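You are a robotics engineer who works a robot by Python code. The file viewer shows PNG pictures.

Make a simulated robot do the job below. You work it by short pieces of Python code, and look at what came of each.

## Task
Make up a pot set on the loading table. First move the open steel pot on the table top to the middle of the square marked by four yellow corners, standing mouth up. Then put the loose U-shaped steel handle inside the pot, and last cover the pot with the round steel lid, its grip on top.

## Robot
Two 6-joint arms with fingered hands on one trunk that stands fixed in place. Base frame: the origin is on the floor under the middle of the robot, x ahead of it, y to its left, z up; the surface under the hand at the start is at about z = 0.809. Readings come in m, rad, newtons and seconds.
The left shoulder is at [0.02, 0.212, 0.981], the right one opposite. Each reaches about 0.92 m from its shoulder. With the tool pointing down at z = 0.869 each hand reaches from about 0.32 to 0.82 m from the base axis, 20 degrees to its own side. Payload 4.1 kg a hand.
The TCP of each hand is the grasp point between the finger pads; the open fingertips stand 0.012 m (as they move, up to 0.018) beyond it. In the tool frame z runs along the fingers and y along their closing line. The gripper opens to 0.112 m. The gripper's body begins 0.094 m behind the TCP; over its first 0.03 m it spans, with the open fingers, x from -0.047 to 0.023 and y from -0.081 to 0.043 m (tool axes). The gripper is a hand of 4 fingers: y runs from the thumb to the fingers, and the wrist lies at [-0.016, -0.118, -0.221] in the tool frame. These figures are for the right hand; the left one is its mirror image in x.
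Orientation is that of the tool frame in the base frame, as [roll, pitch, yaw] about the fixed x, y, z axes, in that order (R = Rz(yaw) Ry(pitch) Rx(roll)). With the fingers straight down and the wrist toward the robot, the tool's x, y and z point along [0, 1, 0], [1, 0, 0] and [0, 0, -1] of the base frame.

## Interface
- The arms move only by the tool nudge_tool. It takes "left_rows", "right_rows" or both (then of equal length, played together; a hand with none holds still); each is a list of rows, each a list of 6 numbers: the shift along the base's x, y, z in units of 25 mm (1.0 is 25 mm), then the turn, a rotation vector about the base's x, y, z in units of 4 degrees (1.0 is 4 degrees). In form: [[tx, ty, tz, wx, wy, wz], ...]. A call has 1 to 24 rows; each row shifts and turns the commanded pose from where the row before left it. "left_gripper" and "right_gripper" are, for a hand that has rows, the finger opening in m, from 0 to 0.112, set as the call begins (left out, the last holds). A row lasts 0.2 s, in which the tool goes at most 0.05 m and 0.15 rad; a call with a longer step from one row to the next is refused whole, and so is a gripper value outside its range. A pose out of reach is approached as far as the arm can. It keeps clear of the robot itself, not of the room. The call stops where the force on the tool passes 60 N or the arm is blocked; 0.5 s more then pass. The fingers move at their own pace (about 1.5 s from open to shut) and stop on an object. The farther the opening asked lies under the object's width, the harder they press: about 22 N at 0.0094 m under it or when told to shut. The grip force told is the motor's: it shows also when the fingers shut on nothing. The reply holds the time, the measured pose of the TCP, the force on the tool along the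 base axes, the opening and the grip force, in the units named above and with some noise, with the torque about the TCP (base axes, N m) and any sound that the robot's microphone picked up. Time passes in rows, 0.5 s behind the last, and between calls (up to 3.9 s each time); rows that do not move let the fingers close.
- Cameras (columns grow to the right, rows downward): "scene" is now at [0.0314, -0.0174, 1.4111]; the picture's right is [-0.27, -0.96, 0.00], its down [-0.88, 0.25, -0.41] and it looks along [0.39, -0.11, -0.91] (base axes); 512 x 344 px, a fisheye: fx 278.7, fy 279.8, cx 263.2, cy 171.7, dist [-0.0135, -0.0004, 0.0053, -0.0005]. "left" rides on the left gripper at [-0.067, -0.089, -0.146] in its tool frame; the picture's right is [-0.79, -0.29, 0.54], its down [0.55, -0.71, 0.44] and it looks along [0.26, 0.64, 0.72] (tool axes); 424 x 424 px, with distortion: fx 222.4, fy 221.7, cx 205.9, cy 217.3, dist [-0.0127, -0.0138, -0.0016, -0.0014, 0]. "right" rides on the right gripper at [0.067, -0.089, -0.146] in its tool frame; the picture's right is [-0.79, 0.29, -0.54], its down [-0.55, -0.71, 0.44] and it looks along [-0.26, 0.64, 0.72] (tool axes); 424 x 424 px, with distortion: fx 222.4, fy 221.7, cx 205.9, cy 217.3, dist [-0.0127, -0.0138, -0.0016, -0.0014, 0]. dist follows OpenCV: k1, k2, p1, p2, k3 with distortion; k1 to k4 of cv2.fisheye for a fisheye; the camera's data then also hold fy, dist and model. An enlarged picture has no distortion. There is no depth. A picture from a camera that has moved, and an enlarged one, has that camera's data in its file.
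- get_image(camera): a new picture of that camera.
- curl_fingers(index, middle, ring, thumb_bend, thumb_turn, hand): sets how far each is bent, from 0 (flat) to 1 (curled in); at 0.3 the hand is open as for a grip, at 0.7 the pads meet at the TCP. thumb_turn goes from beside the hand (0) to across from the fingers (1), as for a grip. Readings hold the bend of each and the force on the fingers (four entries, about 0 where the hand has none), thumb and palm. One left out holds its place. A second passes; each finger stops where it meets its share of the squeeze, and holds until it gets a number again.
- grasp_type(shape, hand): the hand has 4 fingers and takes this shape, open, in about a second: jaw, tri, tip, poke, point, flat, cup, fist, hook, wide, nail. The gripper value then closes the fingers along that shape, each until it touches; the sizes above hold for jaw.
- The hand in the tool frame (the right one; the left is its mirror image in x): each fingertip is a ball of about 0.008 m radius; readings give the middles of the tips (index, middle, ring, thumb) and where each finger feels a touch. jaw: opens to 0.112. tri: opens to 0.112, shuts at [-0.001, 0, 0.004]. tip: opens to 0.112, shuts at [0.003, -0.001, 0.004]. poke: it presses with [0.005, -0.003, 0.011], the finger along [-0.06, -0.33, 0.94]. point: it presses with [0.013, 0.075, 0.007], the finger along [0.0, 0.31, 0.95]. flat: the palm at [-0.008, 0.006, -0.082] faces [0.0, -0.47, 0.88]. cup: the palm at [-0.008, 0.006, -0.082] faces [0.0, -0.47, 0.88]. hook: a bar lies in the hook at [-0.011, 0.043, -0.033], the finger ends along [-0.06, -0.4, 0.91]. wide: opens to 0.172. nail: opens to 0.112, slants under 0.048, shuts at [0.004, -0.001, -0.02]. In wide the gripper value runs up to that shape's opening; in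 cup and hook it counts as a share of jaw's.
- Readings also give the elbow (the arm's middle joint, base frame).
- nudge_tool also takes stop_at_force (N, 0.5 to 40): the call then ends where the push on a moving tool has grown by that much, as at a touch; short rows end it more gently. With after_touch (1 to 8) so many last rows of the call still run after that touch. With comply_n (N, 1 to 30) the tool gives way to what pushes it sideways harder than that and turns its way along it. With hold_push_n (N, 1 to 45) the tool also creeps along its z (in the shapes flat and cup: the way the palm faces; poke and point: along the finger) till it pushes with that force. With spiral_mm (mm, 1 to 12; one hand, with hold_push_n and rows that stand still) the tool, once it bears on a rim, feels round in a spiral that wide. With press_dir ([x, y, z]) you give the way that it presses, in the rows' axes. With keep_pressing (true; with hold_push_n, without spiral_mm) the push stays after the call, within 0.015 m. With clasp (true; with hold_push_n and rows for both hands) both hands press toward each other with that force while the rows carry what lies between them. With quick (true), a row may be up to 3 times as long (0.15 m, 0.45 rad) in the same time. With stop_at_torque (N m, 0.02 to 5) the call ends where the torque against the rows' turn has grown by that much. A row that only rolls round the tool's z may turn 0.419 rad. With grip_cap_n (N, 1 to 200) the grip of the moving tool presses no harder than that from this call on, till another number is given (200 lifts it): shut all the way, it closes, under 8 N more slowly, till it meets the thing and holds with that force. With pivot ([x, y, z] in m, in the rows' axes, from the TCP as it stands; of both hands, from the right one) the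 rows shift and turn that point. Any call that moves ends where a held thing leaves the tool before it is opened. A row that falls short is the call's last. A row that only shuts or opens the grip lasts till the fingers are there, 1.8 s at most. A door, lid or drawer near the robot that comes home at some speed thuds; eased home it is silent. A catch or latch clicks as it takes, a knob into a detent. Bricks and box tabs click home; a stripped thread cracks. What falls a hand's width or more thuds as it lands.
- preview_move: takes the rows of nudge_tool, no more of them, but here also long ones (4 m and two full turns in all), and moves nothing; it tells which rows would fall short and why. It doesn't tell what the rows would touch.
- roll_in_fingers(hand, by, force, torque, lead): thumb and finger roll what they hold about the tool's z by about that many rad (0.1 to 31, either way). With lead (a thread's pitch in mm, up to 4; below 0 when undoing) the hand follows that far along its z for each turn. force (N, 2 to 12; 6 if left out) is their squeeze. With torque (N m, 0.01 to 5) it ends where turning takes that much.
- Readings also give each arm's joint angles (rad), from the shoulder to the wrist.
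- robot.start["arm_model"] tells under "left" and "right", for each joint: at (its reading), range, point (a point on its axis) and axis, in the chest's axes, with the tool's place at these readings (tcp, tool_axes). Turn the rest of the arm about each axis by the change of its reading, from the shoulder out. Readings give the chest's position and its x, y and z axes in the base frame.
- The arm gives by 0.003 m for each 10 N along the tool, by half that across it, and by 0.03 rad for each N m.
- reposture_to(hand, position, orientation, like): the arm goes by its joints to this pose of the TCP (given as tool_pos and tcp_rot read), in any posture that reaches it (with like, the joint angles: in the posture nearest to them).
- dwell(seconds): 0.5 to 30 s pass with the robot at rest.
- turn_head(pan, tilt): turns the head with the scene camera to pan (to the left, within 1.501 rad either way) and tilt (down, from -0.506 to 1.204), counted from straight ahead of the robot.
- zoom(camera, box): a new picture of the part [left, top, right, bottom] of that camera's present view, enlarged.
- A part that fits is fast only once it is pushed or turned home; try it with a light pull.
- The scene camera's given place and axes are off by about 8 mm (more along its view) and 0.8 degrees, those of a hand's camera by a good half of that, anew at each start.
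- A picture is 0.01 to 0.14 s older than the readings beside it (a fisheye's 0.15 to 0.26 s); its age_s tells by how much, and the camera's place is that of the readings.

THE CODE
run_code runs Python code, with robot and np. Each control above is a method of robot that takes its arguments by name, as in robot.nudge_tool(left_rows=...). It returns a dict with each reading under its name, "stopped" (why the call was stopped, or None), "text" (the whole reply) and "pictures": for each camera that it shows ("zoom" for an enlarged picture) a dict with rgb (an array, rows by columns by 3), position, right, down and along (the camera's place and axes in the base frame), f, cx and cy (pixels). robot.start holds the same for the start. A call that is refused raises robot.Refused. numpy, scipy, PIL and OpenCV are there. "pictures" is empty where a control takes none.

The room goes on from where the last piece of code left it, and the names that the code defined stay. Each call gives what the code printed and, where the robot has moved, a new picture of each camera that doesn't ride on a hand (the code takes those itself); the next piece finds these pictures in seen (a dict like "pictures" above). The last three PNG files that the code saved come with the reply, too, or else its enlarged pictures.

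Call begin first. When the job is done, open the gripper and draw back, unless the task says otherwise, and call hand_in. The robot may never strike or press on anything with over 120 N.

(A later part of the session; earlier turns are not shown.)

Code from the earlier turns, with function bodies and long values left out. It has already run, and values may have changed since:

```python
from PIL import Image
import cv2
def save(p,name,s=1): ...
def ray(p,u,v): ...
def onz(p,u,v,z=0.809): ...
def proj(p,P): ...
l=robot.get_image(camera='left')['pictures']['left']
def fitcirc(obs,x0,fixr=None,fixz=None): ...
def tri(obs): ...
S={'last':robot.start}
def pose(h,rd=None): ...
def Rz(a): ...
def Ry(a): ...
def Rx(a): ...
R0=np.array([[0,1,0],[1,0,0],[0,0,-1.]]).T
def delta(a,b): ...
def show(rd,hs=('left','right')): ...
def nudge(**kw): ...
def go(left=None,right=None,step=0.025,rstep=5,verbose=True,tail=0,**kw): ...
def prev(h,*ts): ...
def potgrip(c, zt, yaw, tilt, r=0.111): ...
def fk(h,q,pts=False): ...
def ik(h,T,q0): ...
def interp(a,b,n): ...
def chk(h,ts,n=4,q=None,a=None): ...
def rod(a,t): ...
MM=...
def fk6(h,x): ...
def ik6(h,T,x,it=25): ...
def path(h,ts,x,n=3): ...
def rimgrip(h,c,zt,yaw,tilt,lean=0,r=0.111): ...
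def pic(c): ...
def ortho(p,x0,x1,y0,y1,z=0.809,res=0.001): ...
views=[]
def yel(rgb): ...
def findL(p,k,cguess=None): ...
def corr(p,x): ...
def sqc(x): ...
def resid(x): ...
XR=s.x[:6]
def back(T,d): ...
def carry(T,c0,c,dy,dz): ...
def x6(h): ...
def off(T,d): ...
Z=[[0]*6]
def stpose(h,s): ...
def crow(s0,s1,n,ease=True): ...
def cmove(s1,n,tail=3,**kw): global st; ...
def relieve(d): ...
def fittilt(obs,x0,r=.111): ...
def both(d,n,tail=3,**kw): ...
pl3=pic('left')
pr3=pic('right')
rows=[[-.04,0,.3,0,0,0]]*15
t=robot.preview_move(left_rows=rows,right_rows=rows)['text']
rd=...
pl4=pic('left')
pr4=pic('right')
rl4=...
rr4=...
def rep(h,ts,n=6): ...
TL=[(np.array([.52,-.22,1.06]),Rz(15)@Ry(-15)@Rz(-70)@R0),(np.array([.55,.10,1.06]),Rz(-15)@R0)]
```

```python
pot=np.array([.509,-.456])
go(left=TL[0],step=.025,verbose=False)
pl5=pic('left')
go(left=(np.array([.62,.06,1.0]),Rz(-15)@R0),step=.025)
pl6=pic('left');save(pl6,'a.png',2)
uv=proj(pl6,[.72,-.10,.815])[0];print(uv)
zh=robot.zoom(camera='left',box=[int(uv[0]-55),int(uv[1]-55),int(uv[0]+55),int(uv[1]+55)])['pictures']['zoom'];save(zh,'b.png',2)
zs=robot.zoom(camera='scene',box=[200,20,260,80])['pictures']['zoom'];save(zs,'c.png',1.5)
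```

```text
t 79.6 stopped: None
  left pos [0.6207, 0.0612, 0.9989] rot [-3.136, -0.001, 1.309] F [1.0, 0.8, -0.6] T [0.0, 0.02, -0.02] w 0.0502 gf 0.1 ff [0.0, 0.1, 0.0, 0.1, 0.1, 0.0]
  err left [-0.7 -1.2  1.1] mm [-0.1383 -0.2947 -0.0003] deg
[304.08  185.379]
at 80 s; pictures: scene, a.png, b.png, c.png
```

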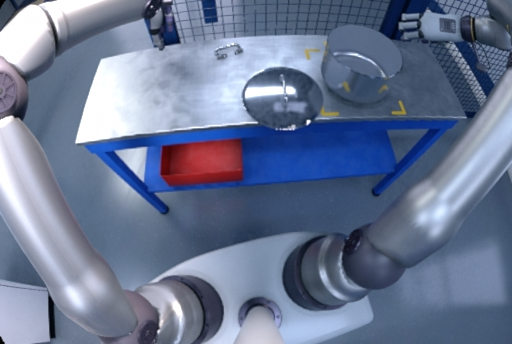

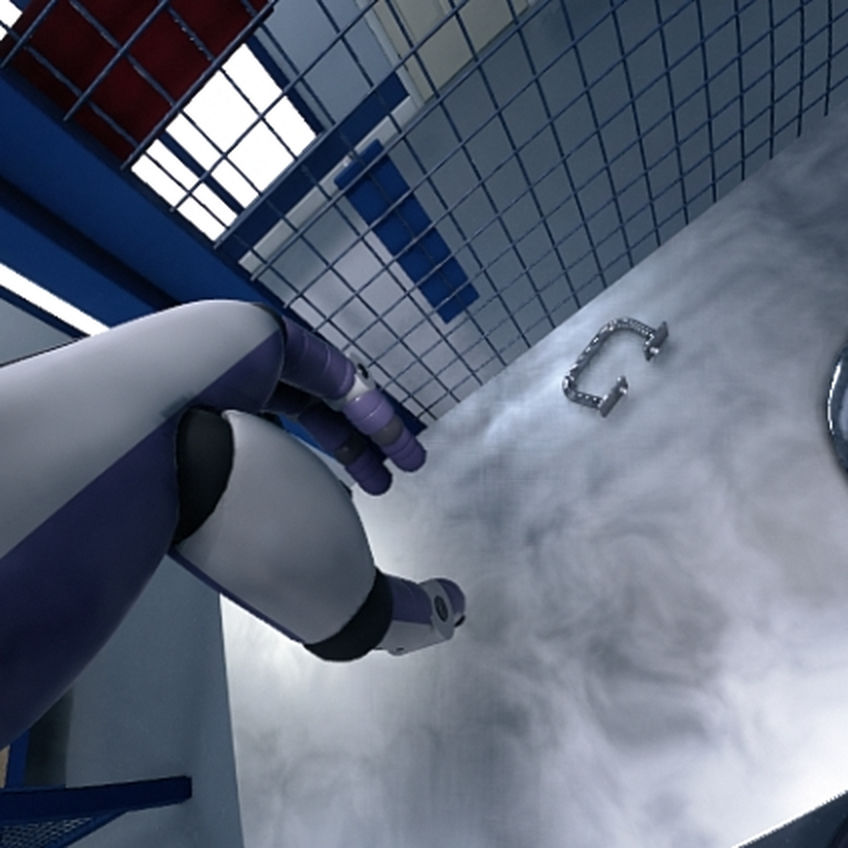

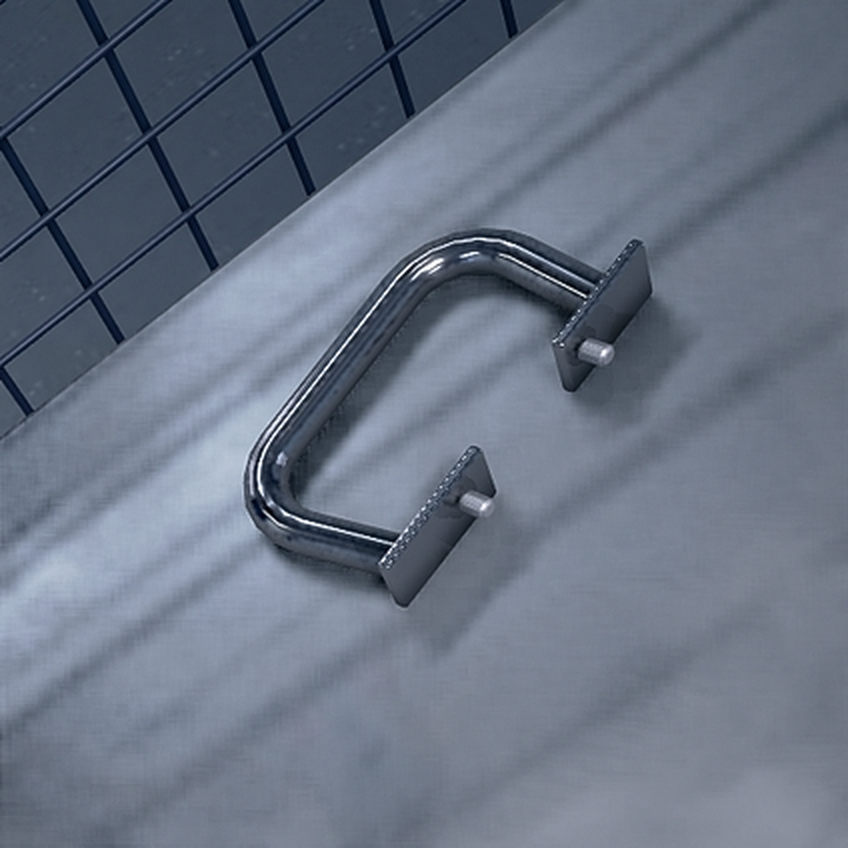

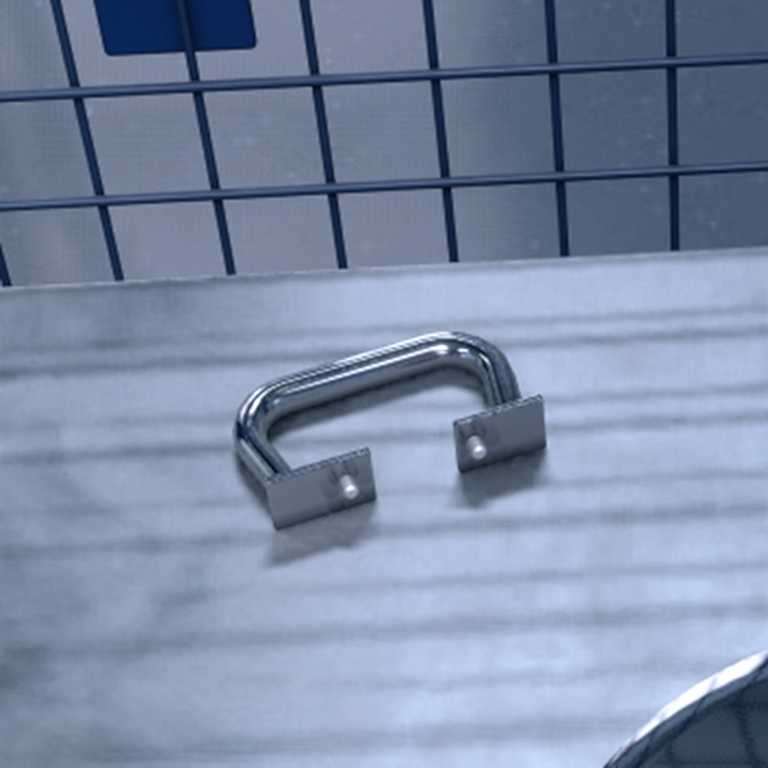

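```python
h2=lambda q:np.array(q)/2-.25
h15=lambda q:np.array(q)/1.5-.17
print('plates bottom',[onz(zh,*h2(q)) for q in [(405,607),(496,492),(570,392),(653,291)]])
print('plates top',[onz(zh,*h2(q),.827) for q in [(381,566),(475,446),(554,342),(639,240)]])
print('bar',[onz(zh,*h2(q),.8142) for q in [(285,445),(345,363),(405,282)]])
print('bar edges',[onz(zh,*h2(q),.8142) for q in [(330,350),(360,375)]])
print('legs',[onz(zh,*h2(q),.817) for q in [(300,535),(370,552),(520,260),(585,292)]])
print('far edge',[onz(zh,*h2(q)) for q in [(5,435),(310,193),(560,3)]])
# fence by plane sweep
def plane(p,d):
    o=np.array([.80,-.09,0])+d*np.array([.982,-.188,0]);e=np.array([.188,.982,0])
    S_,Zs=np.meshgrid(np.arange(.15,-.25,-.002),np.arange(1.0,.83,-.002))
    P=o+S_[...,None]*e+Zs[...,None]*np.array([0,0,1.])
    uv=proj(p,P.reshape(-1,3)).reshape(P.shape[:2]+(2,)).astype(np.float32)
    g=cv2.remap(p['rgb'],uv[...,0],uv[...,1],cv2.INTER_LINEAR).astype(np.float32).mean(-1)
    g=np.log(g+10);return g-cv2.GaussianBlur(g,(0,0),4)
A_,B_,C_=pl6,corr(views[3],XR),l
for d in np.arange(0,.16,.008):
    a,b,c=plane(A_,d),plane(B_,d),plane(C_,d);print(round(d,3),round(np.corrcoef(a.ravel(),b.ravel())[0,1],2),round(np.corrcoef(a.ravel(),c.ravel())[0,1],2),end=' | ')
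```

```text
plates bottom [array([ 0.6953, -0.0675,  0.809 ]), array([ 0.6994, -0.0986,  0.809 ]), array([ 0.7038, -0.1252,  0.809 ]), array([ 0.7068, -0.1529,  0.809 ])]
plates top [array([ 0.6962, -0.0671,  0.827 ]), array([ 0.7004, -0.0984,  0.827 ]), array([ 0.7045, -0.1253,  0.827 ]), array([ 0.7073, -0.1524,  0.827 ])]
bar [array([ 0.7425, -0.0819,  0.8142]), array([ 0.7466, -0.1052,  0.8142]), array([ 0.7505, -0.1285,  0.8142])]
bar edges [array([ 0.7521, -0.1062,  0.8142]), array([ 0.7414, -0.1045,  0.8142])]
legs [array([ 0.7211, -0.0658,  0.817 ]), array([ 0.7059, -0.071 ,  0.817 ]), array([ 0.7308, -0.1431,  0.817 ]), array([ 0.7136, -0.1426,  0.817 ])]
far edge [array([ 0.8103, -0.0472,  0.809 ]), array([ 0.7935, -0.1404,  0.809 ]), array([ 0.779 , -0.2089,  0.809 ])]
0.0 0.02 0.01 | 0.008 0.04 0.02 | 0.016 0.04 0.05 | 0.024 0.0 0.06 | 0.032 0.1 0.04 | 0.04 -0.01 -0.01 | 0.048 -0.09 -0.05 | 0.056 0.05 -0.05 | 0.064 0.07 0.0 | 0.072 -0.04 0.05 | 0.08 0.01 0.11 | 0.088 0.07 0.15 | 0.096 -0.02 0.19 | 0.104 -0.19 0.21 | 0.112 -0.04 0.2 | 0.12 0.09 0.19 | 0.128 -0.06 0.17 | 0.136 -0.04 0.13 | 0.144 -0.02 0.11 | 0.152 0.03 0.1 |
at 80 s; pictures: none, as the robot has not moved
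```

```python
nf=np.array([.982,-.188,0]);ef=np.array([.188,.982,0]);of=np.array([.80,-.09,0])
def onf(p,q,d):
    r_=ray(p,*q);o=np.array(p['position']);t=((of+d*nf-o)@nf)/(r_@nf);P=o+t*r_;return np.array([(P-of)@ef,P[2]])
for d in (0,.03,.06,.1):
    print(d,'scene',np.array([onf(zs,h15(q),d) for q in [(104,201),(218,194),(333,188),(446,182),(560,176),(673,170),(316,81)]]).round(3).tolist())
    print(d,'left ',np.array([onf(zh,h2(q),d) for q in [(92,296),(190,215),(287,133),(387,55),(148,137)]]).round(3).tolist())
def planeim(p,d):
    o=of+d*nf
    S_,Zs=np.meshgrid(np.arange(.3,-.3,-.001),np.arange(1.05,.75,-.001))
    P=o+S_[...,None]*ef+Zs[...,None]*np.array([0,0,1.])
    uv=proj(p,P.reshape(-1,3)).reshape(P.shape[:2]+(2,)).astype(np.float32)
    return cv2.remap(p['rgb'],uv[...,0],uv[...,1],cv2.INTER_CUBIC)
Image.fromarray(np.vstack([np.hstack([planeim(p,d) for d in (.03,.1)]) for p in (pl6,l,corr(views[3],XR))])).save('a.png')
```

```text
0 scene [[0.057, 0.835], [0.023, 0.835], [-0.012, 0.835], [-0.046, 0.835], [-0.08, 0.834], [-0.114, 0.834], [-0.011, 0.869]]
0 left  [[0.008, 0.832], [-0.022, 0.833], [-0.05, 0.834], [-0.078, 0.834], [-0.021, 0.862]]
0.03 scene [[0.062, 0.813], [0.027, 0.813], [-0.009, 0.813], [-0.045, 0.812], [-0.08, 0.812], [-0.116, 0.812], [-0.009, 0.848]]
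0.03 left  [[0.003, 0.8], [-0.03, 0.801], [-0.061, 0.803], [-0.091, 0.803], [-0.029, 0.833]]
0.06 scene [[0.067, 0.79], [0.031, 0.79], [-0.007, 0.79], [-0.043, 0.79], [-0.081, 0.789], [-0.118, 0.789], [-0.007, 0.827]]
0.06 left  [[-0.002, 0.769], [-0.037, 0.77], [-0.071, 0.772], [-0.104, 0.771], [-0.037, 0.805]]
0.1 scene [[0.074, 0.76], [0.036, 0.76], [-0.004, 0.76], [-0.042, 0.76], [-0.081, 0.759], [-0.12, 0.759], [-0.003, 0.799]]
0.1 left  [[-0.008, 0.727], [-0.048, 0.728], [-0.085, 0.73], [-0.122, 0.729], [-0.047, 0.767]]
at 80 s; pictures: a.png
```

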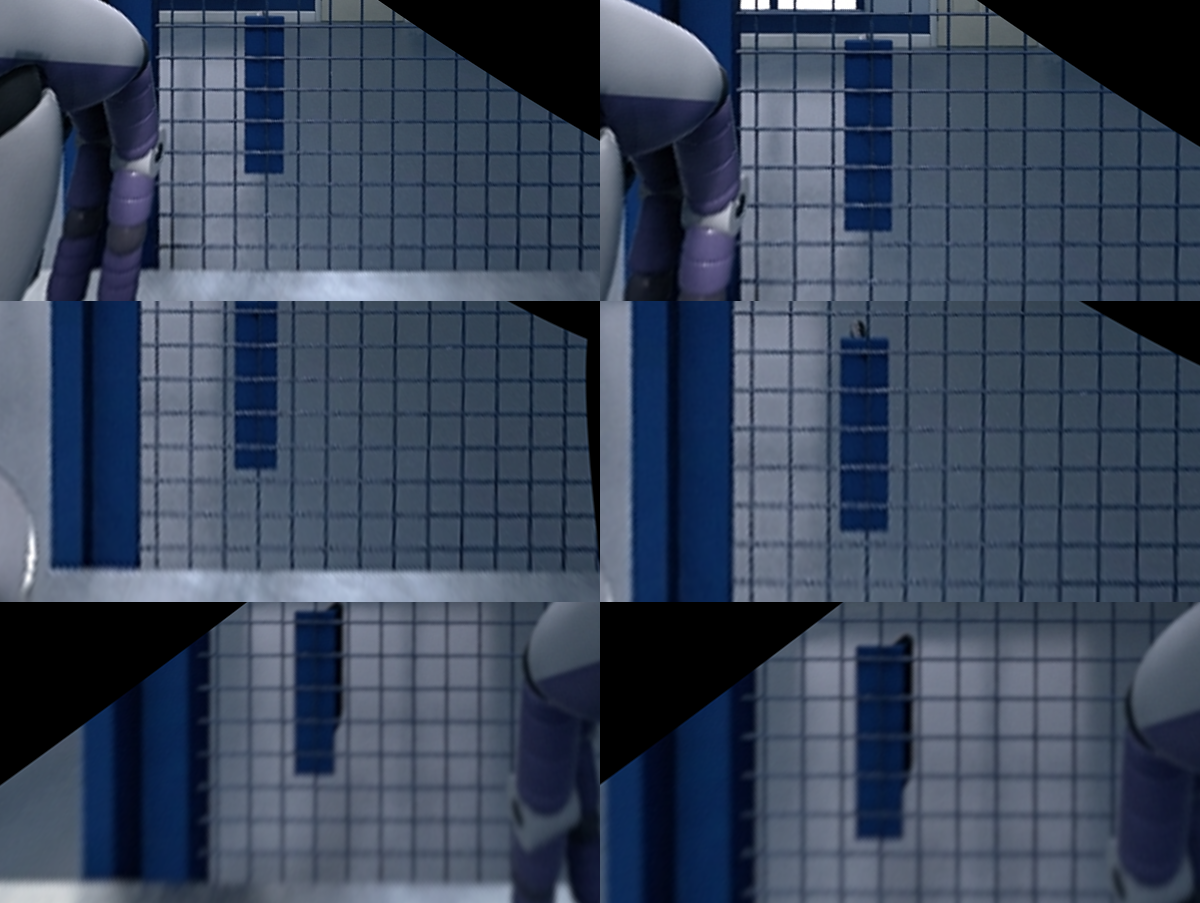

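```python
go(left=(np.array([.60,.22,1.0]),Rz(-15)@R0),step=.03)
RH=Rz(8.5)@R0
TR=[(np.array([.50,-.42,1.06]),Rz(-10)@Ry(-15)@Rz(50)@R0),(np.array([.62,-.2,1.0]),RH),(np.array([.73,-.107,.90]),RH)]
rep('right',TR+[(np.array([.746,-.107,.80]),RH)]);t=prev('right',*TR,(np.array([.746,-.107,.80]),RH));print(t)
if t.startswith('every'):
    for T in TR: go(right=T,step=.025,verbose=T is TR[-1])
    rd=robot.grasp_type(shape='nail',hand='right');S['last']=rd
    rd=nudge(right_rows=Z*7,right_gripper=.026);print(rd['text'])
pr5=pic('right');save(pr5,'a.png',2)
```

```text
t 81.2 stopped: None
  left pos [0.5984, 0.2201, 1.0018] rot [-3.14, 0.002, 1.306] F [-0.2, 0.3, -0.4] T [-0.02, 0.02, -0.03] w 0.0502 gf 0.1 ff [0.0, 0.0, 0.0, 0.1, 0.0, 0.0]
  err left [ 1.6 -0.1 -1.8] mm [ 0.0869 -0.1179  0.1718] deg
right e 0.0001 q5min 0.38 q3min 1.16 marg 0.49
[[ 0.75  0.31  1.23  0.7   1.23 -2.51]
 [ 0.32  0.18  1.44  0.39  0.9  -1.37]
 [-0.23  0.49  1.61 -0.67  0.54  0.46]
 [-0.27  0.95  1.16 -0.7   0.56  0.52]
 [-0.19  1.1   1.2  -0.94  0.38  0.73]]
every row is in reach
right fingertips at the last pose, as now bent (base frame): [[0.777, -0.094, 0.795], [0.781, -0.113, 0.797], [0.784, -0.133, 0.801], [0.713, -0.112, 0.798]]
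t 88.2 stopped: None
  right pos [0.7291, -0.1053, 0.8991] rot [-3.14, 0.001, 1.722] F [-0.8, 0.3, 0.1] T [0.0, -0.01, 0.01] w 0.0497 gf 0.0 ff [0.0, 0.0, 0.1, 0.0, 0.0, 0.0]
  err right [ 0.9 -1.7  0.9] mm [ 0.0703 -0.0817 -0.1633] deg
clock: 92.2
left_tool_pos: [0.5985, 0.2199, 1.0018]
left_tcp_rot: [3.135, -0.001, 1.306]
left_wrist_force: [-0.2, -0.3, 0.9]
left_mean force: [-0.12, 0.01, -0.12]
left_torque: [0.0, 0.05, 0.0]
left_grip_width: 0.0502
left_finger_force: 0.0
left_shape: jaw
left_bend: [0.52, 0.52, 0.52, 0.52, 1.0]
left_finger forces: [0.0, 0.1, 0.1, 0.1, 0.1, 0.1]
left_fingertips: [[-0.0091, 0.0319, 0.0044], [0.0109, 0.0314, 0.0051], [0.0314, 0.0335, -0.0001], [0.0005, -0.0336, 0.0027]]
left_joint angles: [-0.185, 0.428, 0.0, 1.649, -0.489, 0.511, 0.169]
left_elbow: [0.2035, 0.2904, 1.2951]
right_tool_pos: [0.729, -0.1056, 0.8992]
right_tcp_rot: [3.141, 0.001, 1.72]
right_wrist_force: [-1.0, -0.6, 0.8]
right_mean force: [-0.04, 0.06, 0.03]
right_torque: [0.03, -0.01, -0.01]
right_grip_width: 0.0255
right_finger_force: 0.1
right_shape: nail
right_bend: [0.72, 0.91, 0.94, 0.5, 1.0]
right_finger forces: [0.0, 0.1, 0.0, 0.0, 0.1, 0.1]
right_fingertips: [[0.0081, 0.0187, -0.0184], [-0.0105, -0.0154, -0.0349], [-0.0267, -0.0219, -0.0454], [0.0008, -0.0222, -0.0207]]
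right_joint angles: [-0.271, 0.953, 0.0, 1.162, -0.71, 0.553, 0.529]
right_elbow: [0.3332, -0.1971, 1.1847]
right joints allow a turn about the tool's z of: [1.047, 0.0]
chest position: [-0.0, 0.0005, 0.9801]
chest axes: [[1.0, 0.0, 0.0], [0.0, 1.0, 0.0], [0.0, 0.0, 1.0]]
head pan, tilt: [-0.276, 1.152]
at 92 s; pictures: scene, a.png
```

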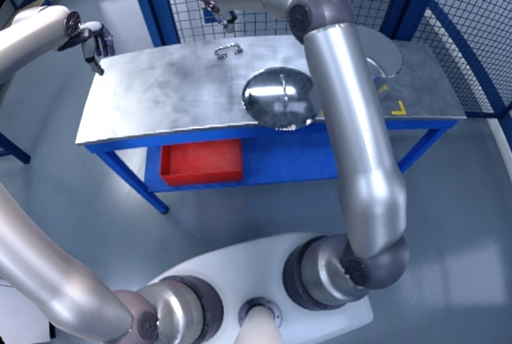

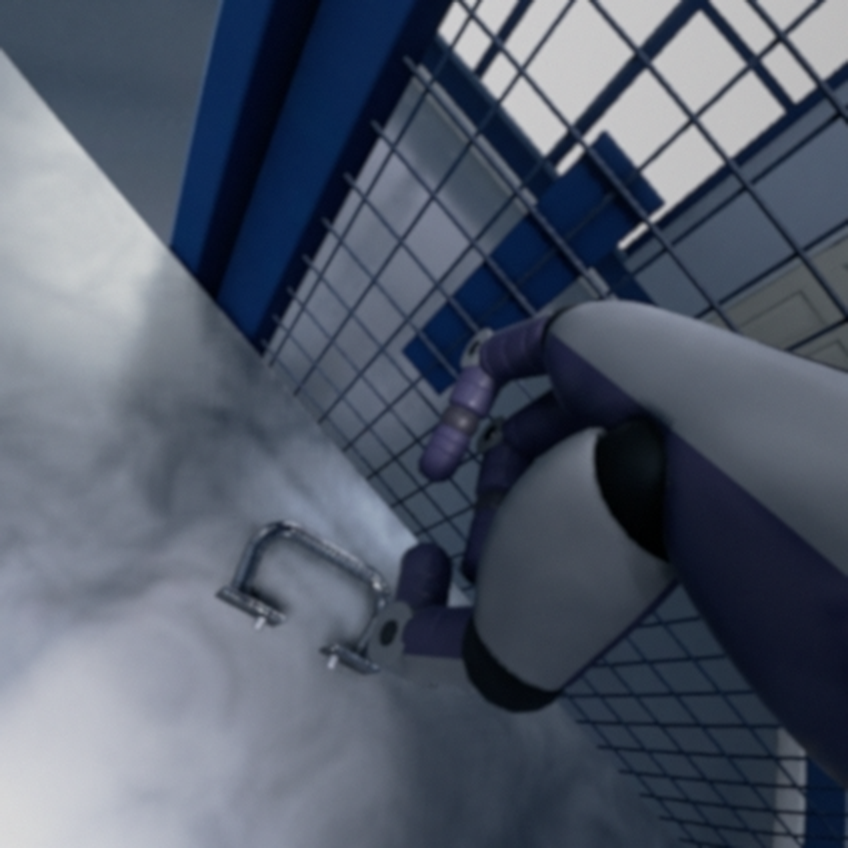

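```python
prc=corr(pr5,XR)
print('bar by right cam',[onz(prc,*h2(q),.8142) for q in [(297,533),(332,553),(367,574)]])
print('plates top',[onz(prc,*h2(q),.827) for q in [(218,594),(279,621),(320,649)]])
pl7=pic('left');uv=proj(pl7,[.72,-.105,.88])[0];print(uv)
zh2=robot.zoom(camera='left',box=[int(uv[0]-65),int(uv[1]-65),int(uv[0]+65),int(uv[1]+65)])['pictures']['zoom'];save(zh2,'a.png',2)
```

```text
bar by right cam [array([ 0.736 , -0.0814,  0.8142]), array([ 0.7395, -0.1035,  0.8142]), array([ 0.7426, -0.127 ,  0.8142])]
plates top [array([ 0.6859, -0.0685,  0.827 ]), array([ 0.692 , -0.0978,  0.827 ]), array([ 0.6928, -0.1214,  0.827 ])]
[361.1169  78.9237]
Traceback (most recent call last):
  File "code33", line 6, in <module>
    zh2=robot.zoom(camera='left',box=[int(uv[0]-65),int(uv[1]-65),int(uv[0]+65),int(uv[1]+65)])['pictures']['zoom'];save(zh2,'a.png',2)
        ~~~~~~~~~~^^^^^^^^^^^^^^^^^^^^^^^^^^^^^^^^^^^^^^^^^^^^^^^^^^^^^^^^^^^^^^^^^^^^^^^^^^^^^
Refused: 426 is not a number from 0 to 424
at 92 s; pictures: none, as the robot has not moved
```

```python
def zoomat(cam,p,P,half):
    uv=proj(p,P)[0];W,H=(512,344) if cam=='scene' else (424,424)
    u=int(np.clip(uv[0],half,W-half));v=int(np.clip(uv[1],half,H-half))
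    return robot.zoom(camera=cam,box=[u-half,v-half,u+half,v+half])['pictures']['zoom']
def tips(h):
    p,R=pose(h);return p+np.array(S['last'][h+'_fingertips'])@R.T
def mark(p,Ps,s=2,r=4,col=(255,0,0),im=None):
    im=cv2.resize(p['rgb'],None,fx=s,fy=s,interpolation=cv2.INTER_CUBIC) if im is None else im
    for uv in proj(p,Ps): cv2.circle(im,(int((uv[0]+.5)*s),int((uv[1]+.5)*s)),r,col,1)
    return im
T=(np.array([.73,.14,.90]),Rz(-5)@Ry(-25)@Rz(-50)@R0)
rep('left',[T]);t=prev('left',T);print(t)
if t.startswith('every'):
    go(left=T,step=.02)
    pl7=pic('left');save(pl7,'a.png',2)
    zh2=zoomat('left',pl7,[.735,-.105,.87],55)
    Image.fromarray(mark(zh2,tips('right'))).save('b.png')
    zr2=zoomat('right',pr5,[.735,-.105,.88],70)
    Image.fromarray(mark(zr2,tips('right'),col=(0,255,0),im=mark(corr(zr2,XR),tips('right')))).save('c.png')
```

```text
left e 0.0001 q5min 0.30 q3min 1.11 marg 1.19
[[-0.19  0.43  1.64 -0.49  0.52  0.17]
 [-0.08  0.87  1.11  0.57  0.47 -1.56]]
every row is in reach
left fingertips at the last pose, as now bent (base frame): [[0.742, 0.108, 0.901], [0.757, 0.119, 0.906], [0.77, 0.13, 0.918], [0.714, 0.167, 0.887]]
t 94.9 stopped: None
  left pos [0.7295, 0.1386, 0.8978] rot [2.848, -0.327, 0.664] F [0.2, -0.4, 0.0] T [-0.01, 0.04, 0.0] w 0.0502 gf 0.0 ff [0.1, 0.1, 0.0, 0.0, 0.1, 0.1]
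  err left [0.5 1.4 2.2] mm [ 0.1962 -0.0421 -0.2056] deg
at 95 s; pictures: scene, a.png, b.png, c.png
```

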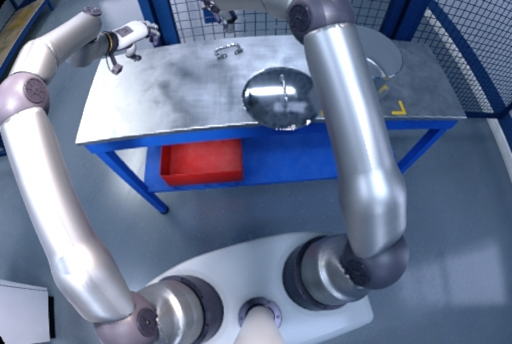

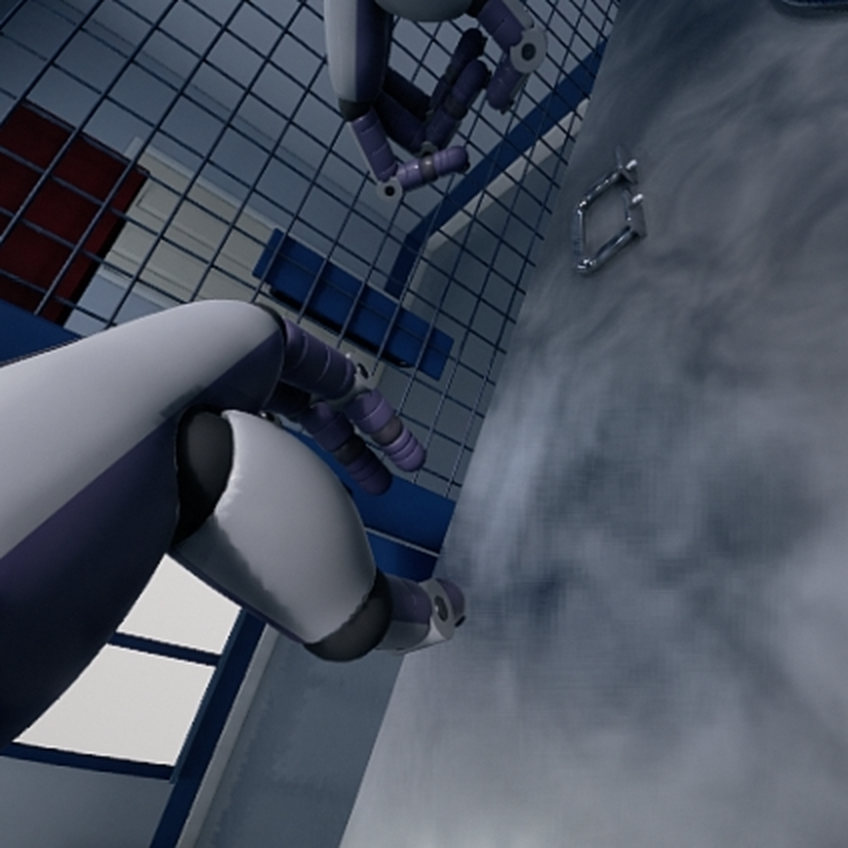

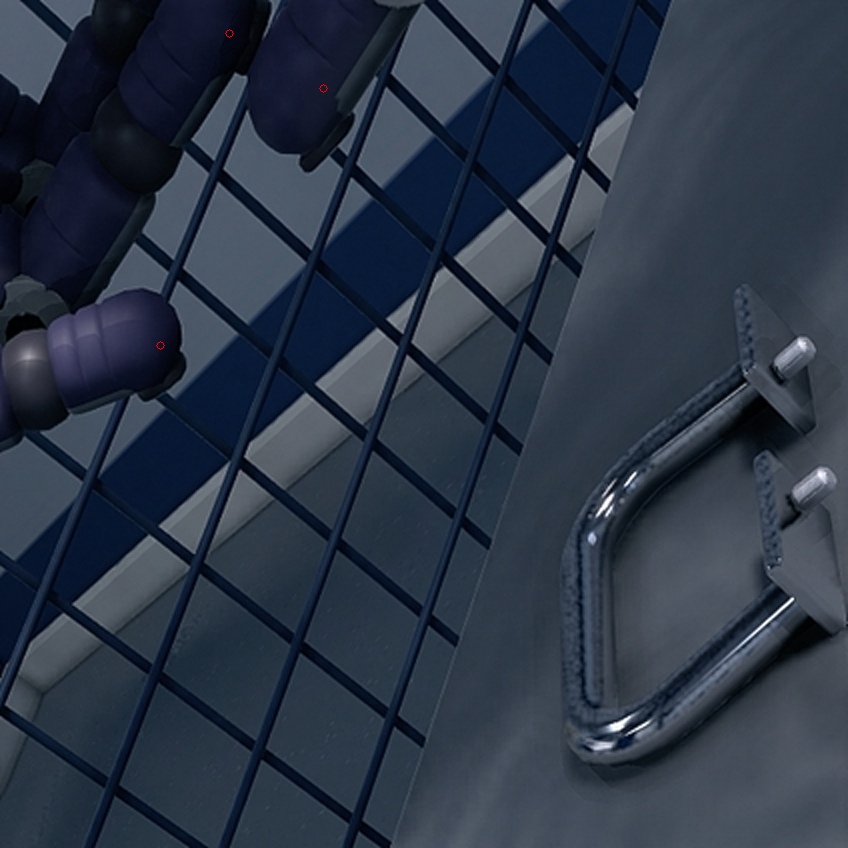

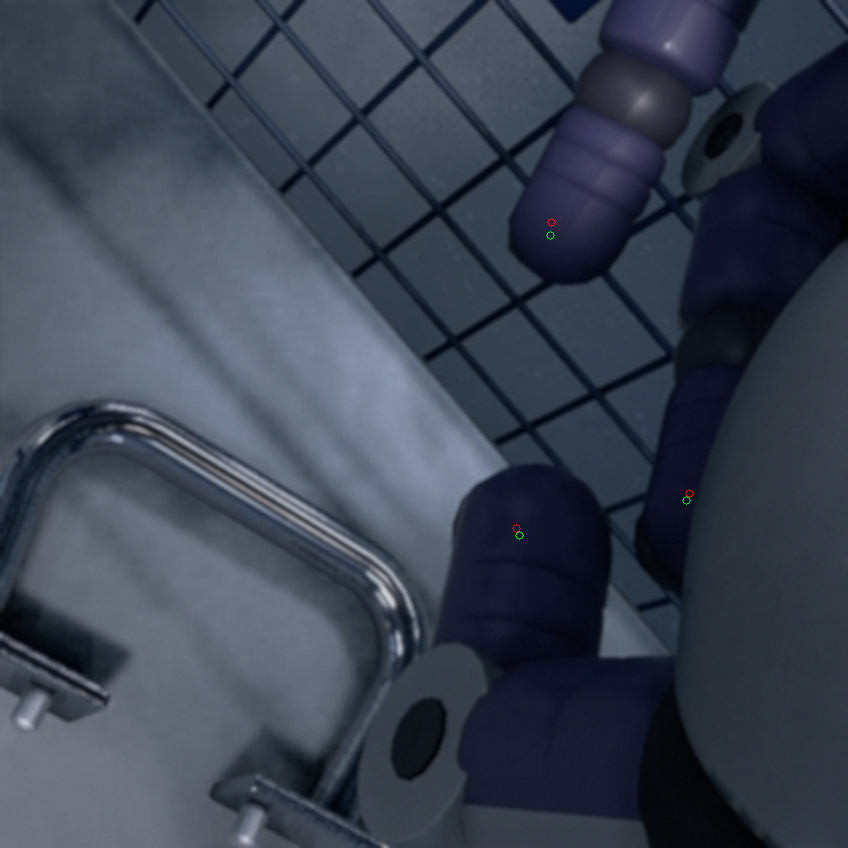

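```python
rd=robot.grasp_type(shape='tri',hand='right');S['last']=rd
rd=nudge(right_rows=Z*7,right_gripper=.030)
go(right=(np.array([.741,-.104,.85]),RH),step=.01,tail=2)
print(S['last']['right_fingertips'],tips('right'))
pl7=pic('left');pr5=pic('right')
zh2=zoomat('left',pl7,[.735,-.105,.845],50)
Image.fromarray(mark(zh2,tips('right'))).save('b.png')
zr2=zoomat('right',pr5,[.735,-.105,.835],70)
Image.fromarray(mark(zr2,tips('right'),col=(0,255,0),im=mark(corr(zr2,XR),tips('right')))).save('c.png')
```

```text
t 100.2 stopped: None
  right pos [0.7417, -0.1044, 0.8494] rot [-3.14, 0.001, 1.722] F [-0.1, -0.3, -0.4] T [0.02, -0.01, 0.01] w 0.0289 gf 0.1 ff [0.1, 0.0, 0.1, 0.0, 0.1, 0.0]
  err right [-0.7  0.4  0.6] mm [ 0.0703 -0.0817 -0.1633] deg
[[0.0077, 0.0228, 0.0054], [-0.0113, 0.0226, 0.0043], [-0.0267, -0.0219, -0.0454], [-0.0001, -0.0238, 0.004]] [[ 0.7631 -0.0934  0.844 ]
 [ 0.7657 -0.1122  0.8451]
 [ 0.7241 -0.134   0.8949]
 [ 0.7182 -0.1081  0.8454]]
at 100 s; pictures: scene, b.png, c.png
```

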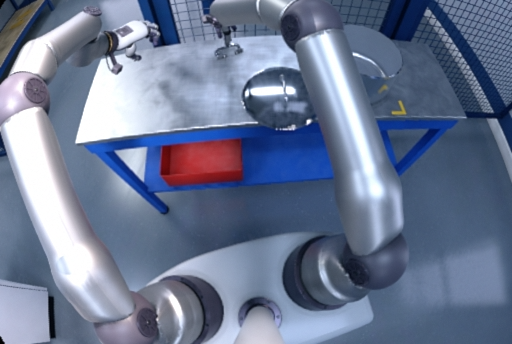

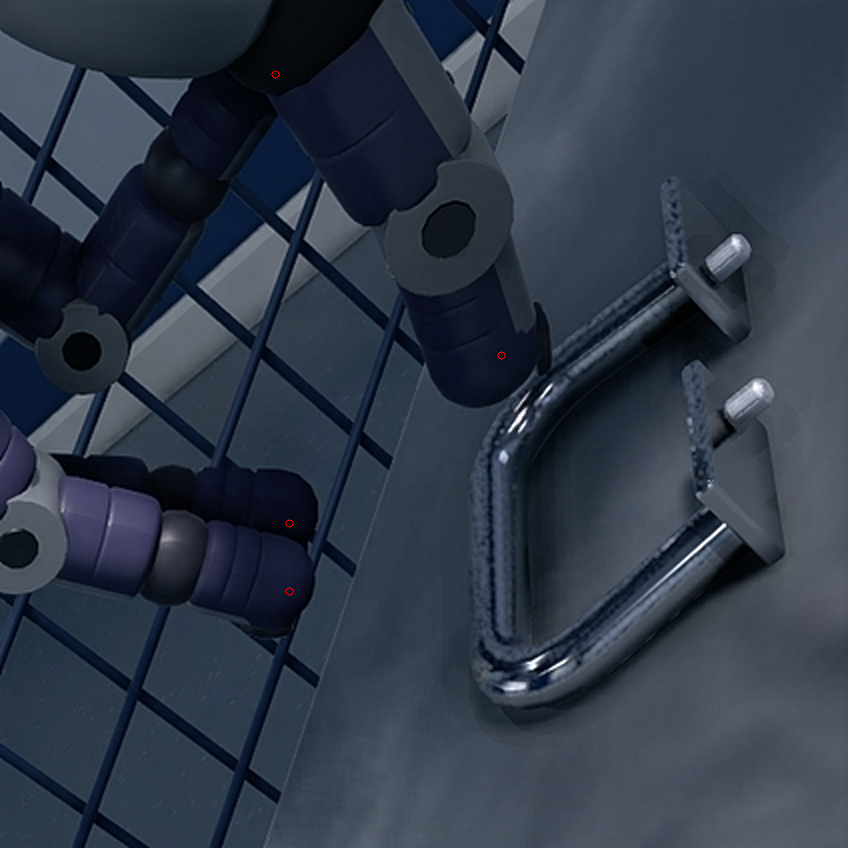

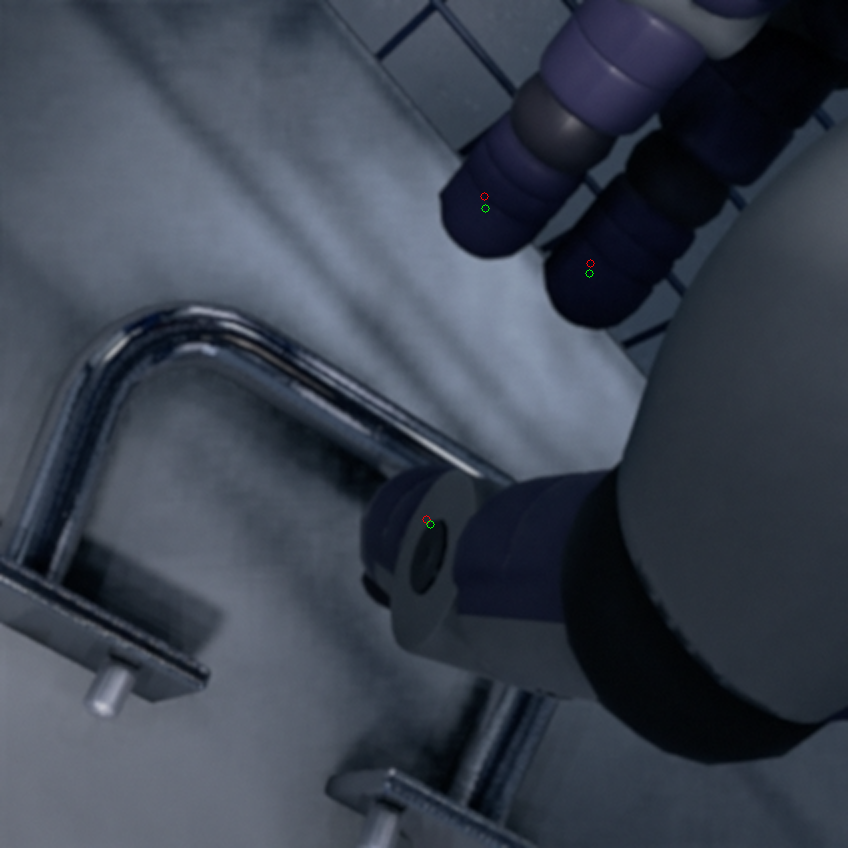

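```python
for nm,p in (('corr',corr(zr2,XR)),('raw',zr2)):
    print(nm,'bar',[onz(p,*h2(q),.8142) for q in [(262,358),(335,402),(410,447)]])
    print(nm,'plates top',[onz(p,*h2(q),.827) for q in [(208,680),(392,774)]])
print('left bar',[onz(zh2,*h2(q),.8142) for q in [(499,480),(499,560),(499,620)]])
print('left plates',[onz(zh2,*h2(q),.827) for q in [(670,180),(676,270),(693,364),(703,490)]])
print(tri([(corr(zr2,XR),h2((208,680))),(zh2,h2((693,364)))]),tri([(corr(zr2,XR),h2((392,774))),(zh2,h2((676,270)))]))
print(tri([(corr(zr2,XR),h2((208,680))),(corr(pr5,XR) if False else prc,h2((279,621)))]))
```

```text
corr bar [array([ 0.7369, -0.0855,  0.8142]), array([ 0.7388, -0.0983,  0.8142]), array([ 0.7409, -0.112 ,  0.8142])]
corr plates top [array([ 0.6939, -0.1001,  0.827 ]), array([ 0.6981, -0.1267,  0.827 ])]
raw bar [array([ 0.7374, -0.084 ,  0.8142]), array([ 0.7394, -0.0972,  0.8142]), array([ 0.7414, -0.1111,  0.8142])]
raw plates top [array([ 0.6933, -0.0988,  0.827 ]), array([ 0.6976, -0.126 ,  0.827 ])]
left bar [array([ 0.747 , -0.1336,  0.8142]), array([ 0.7442, -0.1101,  0.8142]), array([ 0.7422, -0.0936,  0.8142])]
left plates [array([ 0.7045, -0.1564,  0.827 ]), array([ 0.7016, -0.1294,  0.827 ]), array([ 0.6969, -0.1015,  0.827 ]), array([ 0.6934, -0.0703,  0.827 ])]
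(array([ 0.6947, -0.0995,  0.8281]), [np.float64(0.0011713788707945702), np.float64(0.0011713788707946504)]) (array([ 0.6987, -0.1255,  0.829 ]), [np.float64(0.0012158073883848514), np.float64(0.001215807388384549)])
(array([ 0.6843, -0.0914,  0.8581]), [np.float64(0.0006530800645125312), np.float64(0.0006530800645127014)])
at 100 s; pictures: none, as the robot has not moved
```

```python
rd=nudge(right_rows=[[0,-.01,-.15,0,0,0]]*4+Z*2,right_gripper=.024);show(rd,['right'])
rd=nudge(right_rows=[[0,0,-.05,0,0,0]]*16,stop_at_force=2.5);show(rd,['right'])
print(rd['right_fingertips'],rd.get('right_touch'),tips('right'))
pl7=pic('left');pr5=pic('right')
zh2=zoomat('left',pl7,[.735,-.105,.83],45);save(zh2,'a.png',2)
zr2=zoomat('right',pr5,[.735,-.105,.82],70);save(zr2,'b.png',2)
```

```text
t 101.5 stopped: None
  right pos [0.7435, -0.1066, 0.8355] rot [-3.14, 0.001, 1.72] F [0.1, -0.6, 0.0] T [0.02, 0.03, 0.0] w 0.0225 gf 0.0 ff [0.0, 0.1, 0.0, 0.0, 0.0, 0.0]
t 104.6 stopped: stopped in row 13 (right hand): the force on the tool changed by as much as was asked; the commanded pose now lies on the row's line, as far along as the tool got
  right pos [0.7423, -0.1044, 0.8232] rot [-3.14, 0.001, 1.72] F [-0.5, -0.1, 0.6] T [-0.01, -0.03, -0.03] w 0.0237 gf 0.2 ff [0.0, 0.1, 0.1, 0.0, 0.6, 0.1]
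[[0.0082, 0.0201, 0.0042], [-0.0104, 0.0184, 0.0042], [-0.0271, -0.0216, -0.0457], [-0.0003, -0.0215, 0.0033]] [None, None, None, [0.0041, -0.0248, 0.0144]] [[ 0.761  -0.0933  0.819 ]
 [ 0.762  -0.112   0.819 ]
 [ 0.725  -0.1344  0.869 ]
 [ 0.7211 -0.1079  0.8199]]
at 105 s; pictures: scene, a.png, b.png
```

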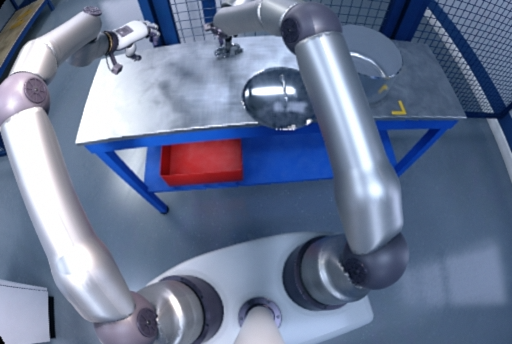

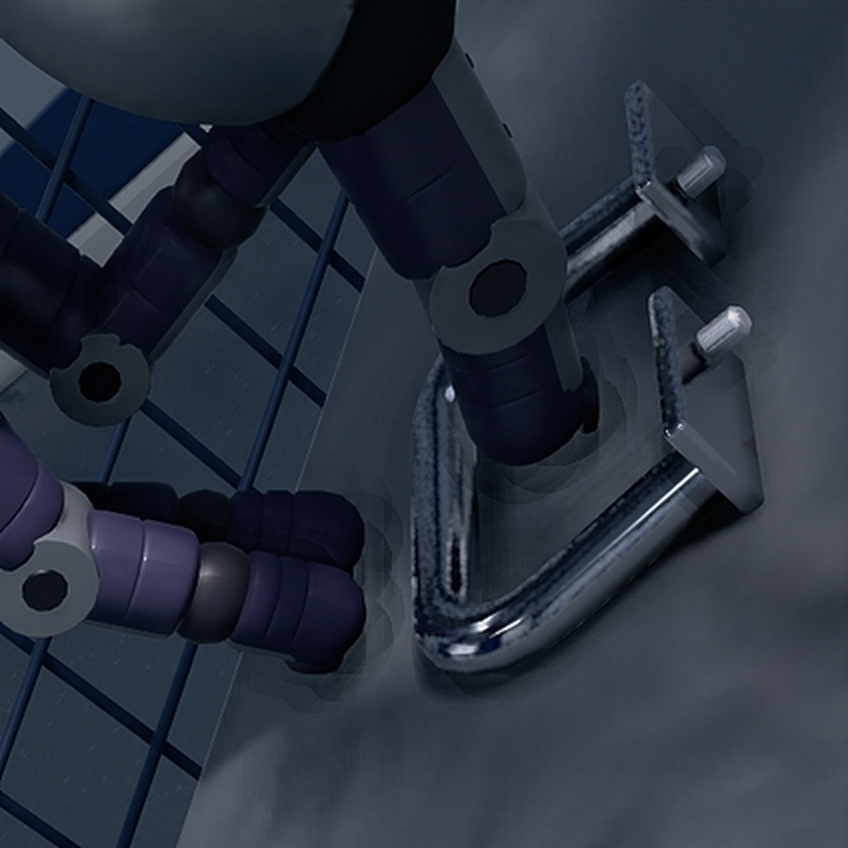

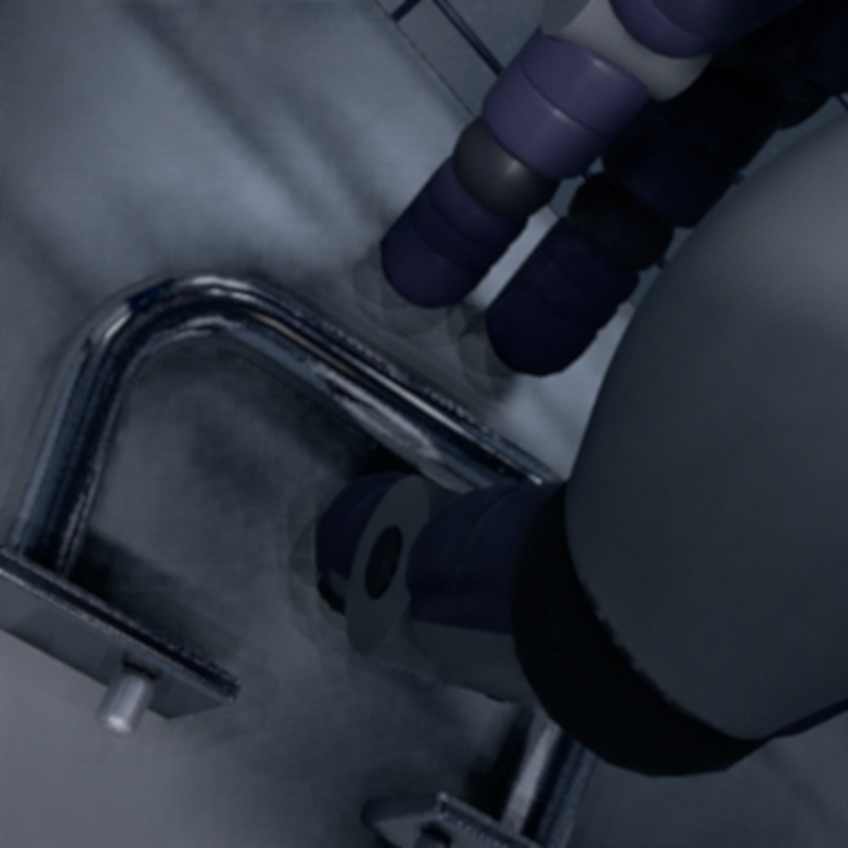

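```python
rd=nudge(right_rows=Z*4,hold_push_n=3);show(rd,['right'])
rd=nudge(right_rows=Z*8,right_gripper=0,grip_cap_n=9,hold_push_n=3);show(rd,['right'])
print(rd['right_fingertips'],rd.get('right_touch'),tips('right'))
zh2=zoomat('left',pl7,[.735,-.105,.83],45);save(zh2,'a.png',2)
zr2=zoomat('right',pr5,[.735,-.105,.82],70);save(zr2,'b.png',2)
```

```text
t 105.6 stopped: None
  right pos [0.7419, -0.1046, 0.8227] rot [3.141, 0.001, 1.72] F [-0.4, 0.4, 3.7] T [-0.02, 0.09, 0.0] w 0.0245 gf 0.1 ff [0.1, 0.0, 0.0, 0.0, 3.5, 0.0]
t 108.3 stopped: None
  right pos [0.7427, -0.1054, 0.8235] rot [3.141, 0.001, 1.722] F [0.3, 0.3, 2.9] T [0.01, -0.01, 0.0] w 0.0009 gf 4.2 ff [3.5, 2.9, 0.0, 0.0, 6.2, 0.0]
[[0.0077, 0.0078, 0.0046], [-0.0109, 0.0078, 0.0038], [-0.0267, -0.023, -0.0564], [0.0001, -0.0114, 0.0035]] [[0.0069, 0.0027, 0.0064], [-0.0115, 0.0032, 0.0065], None, [0.0007, -0.0055, 0.0065]] [[ 0.7493 -0.0966  0.8189]
 [ 0.7521 -0.115   0.8197]
 [ 0.7239 -0.1352  0.8799]
 [ 0.7314 -0.107   0.82  ]]
at 108 s; pictures: scene, a.png, b.png
```

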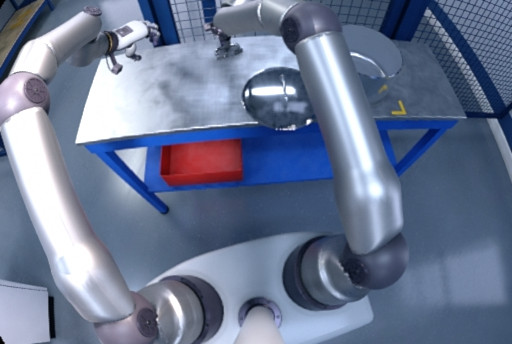

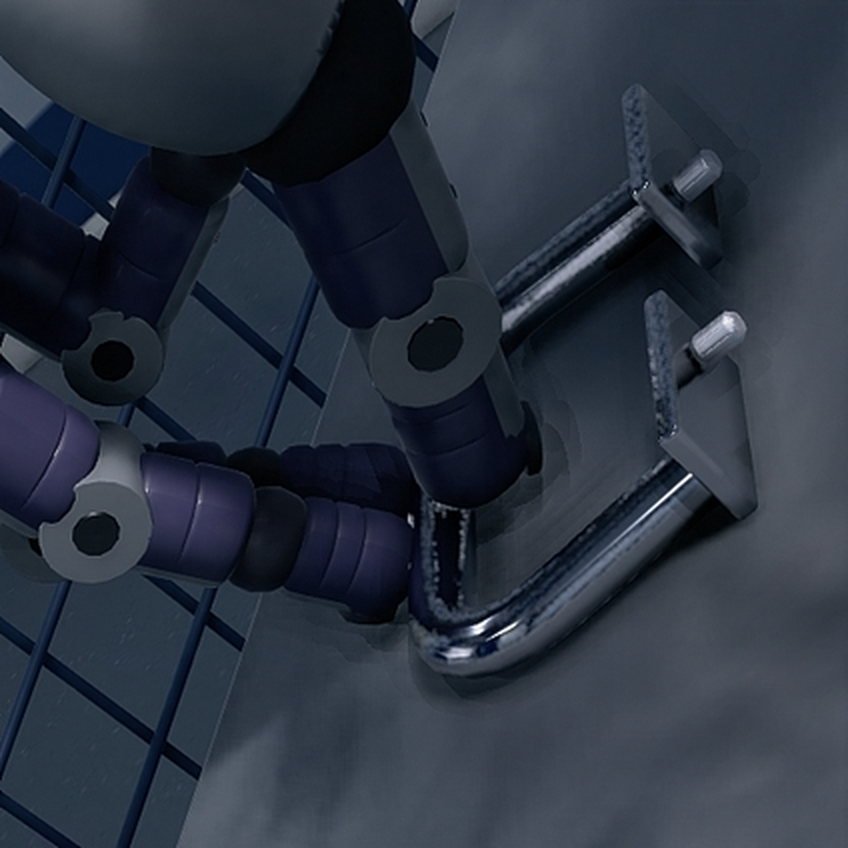

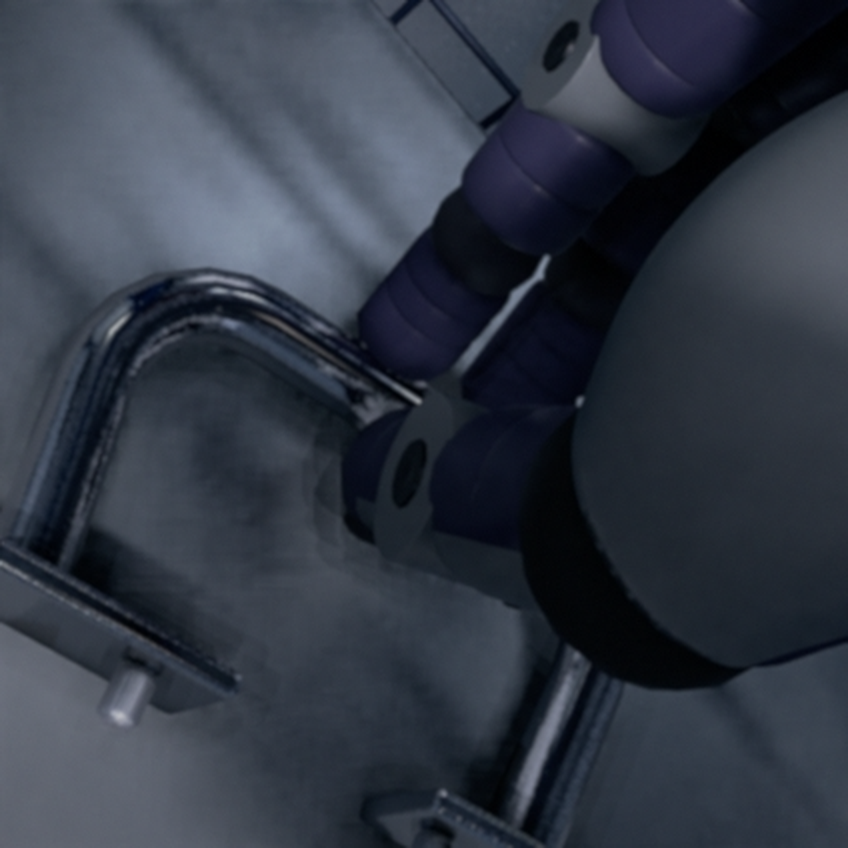

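```python
rd=nudge(right_rows=[[0,0,.08,0,0,0]]*6+Z*4);show(rd,['right']);print(rd.get('right_mean force'))
print(rd['right_fingertips'],rd.get('right_touch'))
zh2=zoomat('left',pl7,[.735,-.105,.83],45);save(zh2,'a.png',2)
zr2=zoomat('right',pr5,[.735,-.105,.82],70);save(zr2,'b.png',2)
```

```text
t 109.9 stopped: stopped in row 6 (right hand): the held thing left the tool; the commanded pose is now the measured one
  right pos [0.7414, -0.1045, 0.8302] rot [3.141, 0.001, 1.72] F [0.8, -0.2, 0.3] T [-0.01, -0.03, 0.0] w 0.0 gf 8.8 ff [0.0, 0.0, 0.0, 0.0, 0.0, 0.0]
None
[[0.0067, 0.0055, 0.0041], [-0.0108, 0.0048, 0.0032], [-0.028, -0.0229, -0.0612], [0.0003, -0.0047, 0.0016]] None
at 110 s; pictures: scene, a.png, b.png
```

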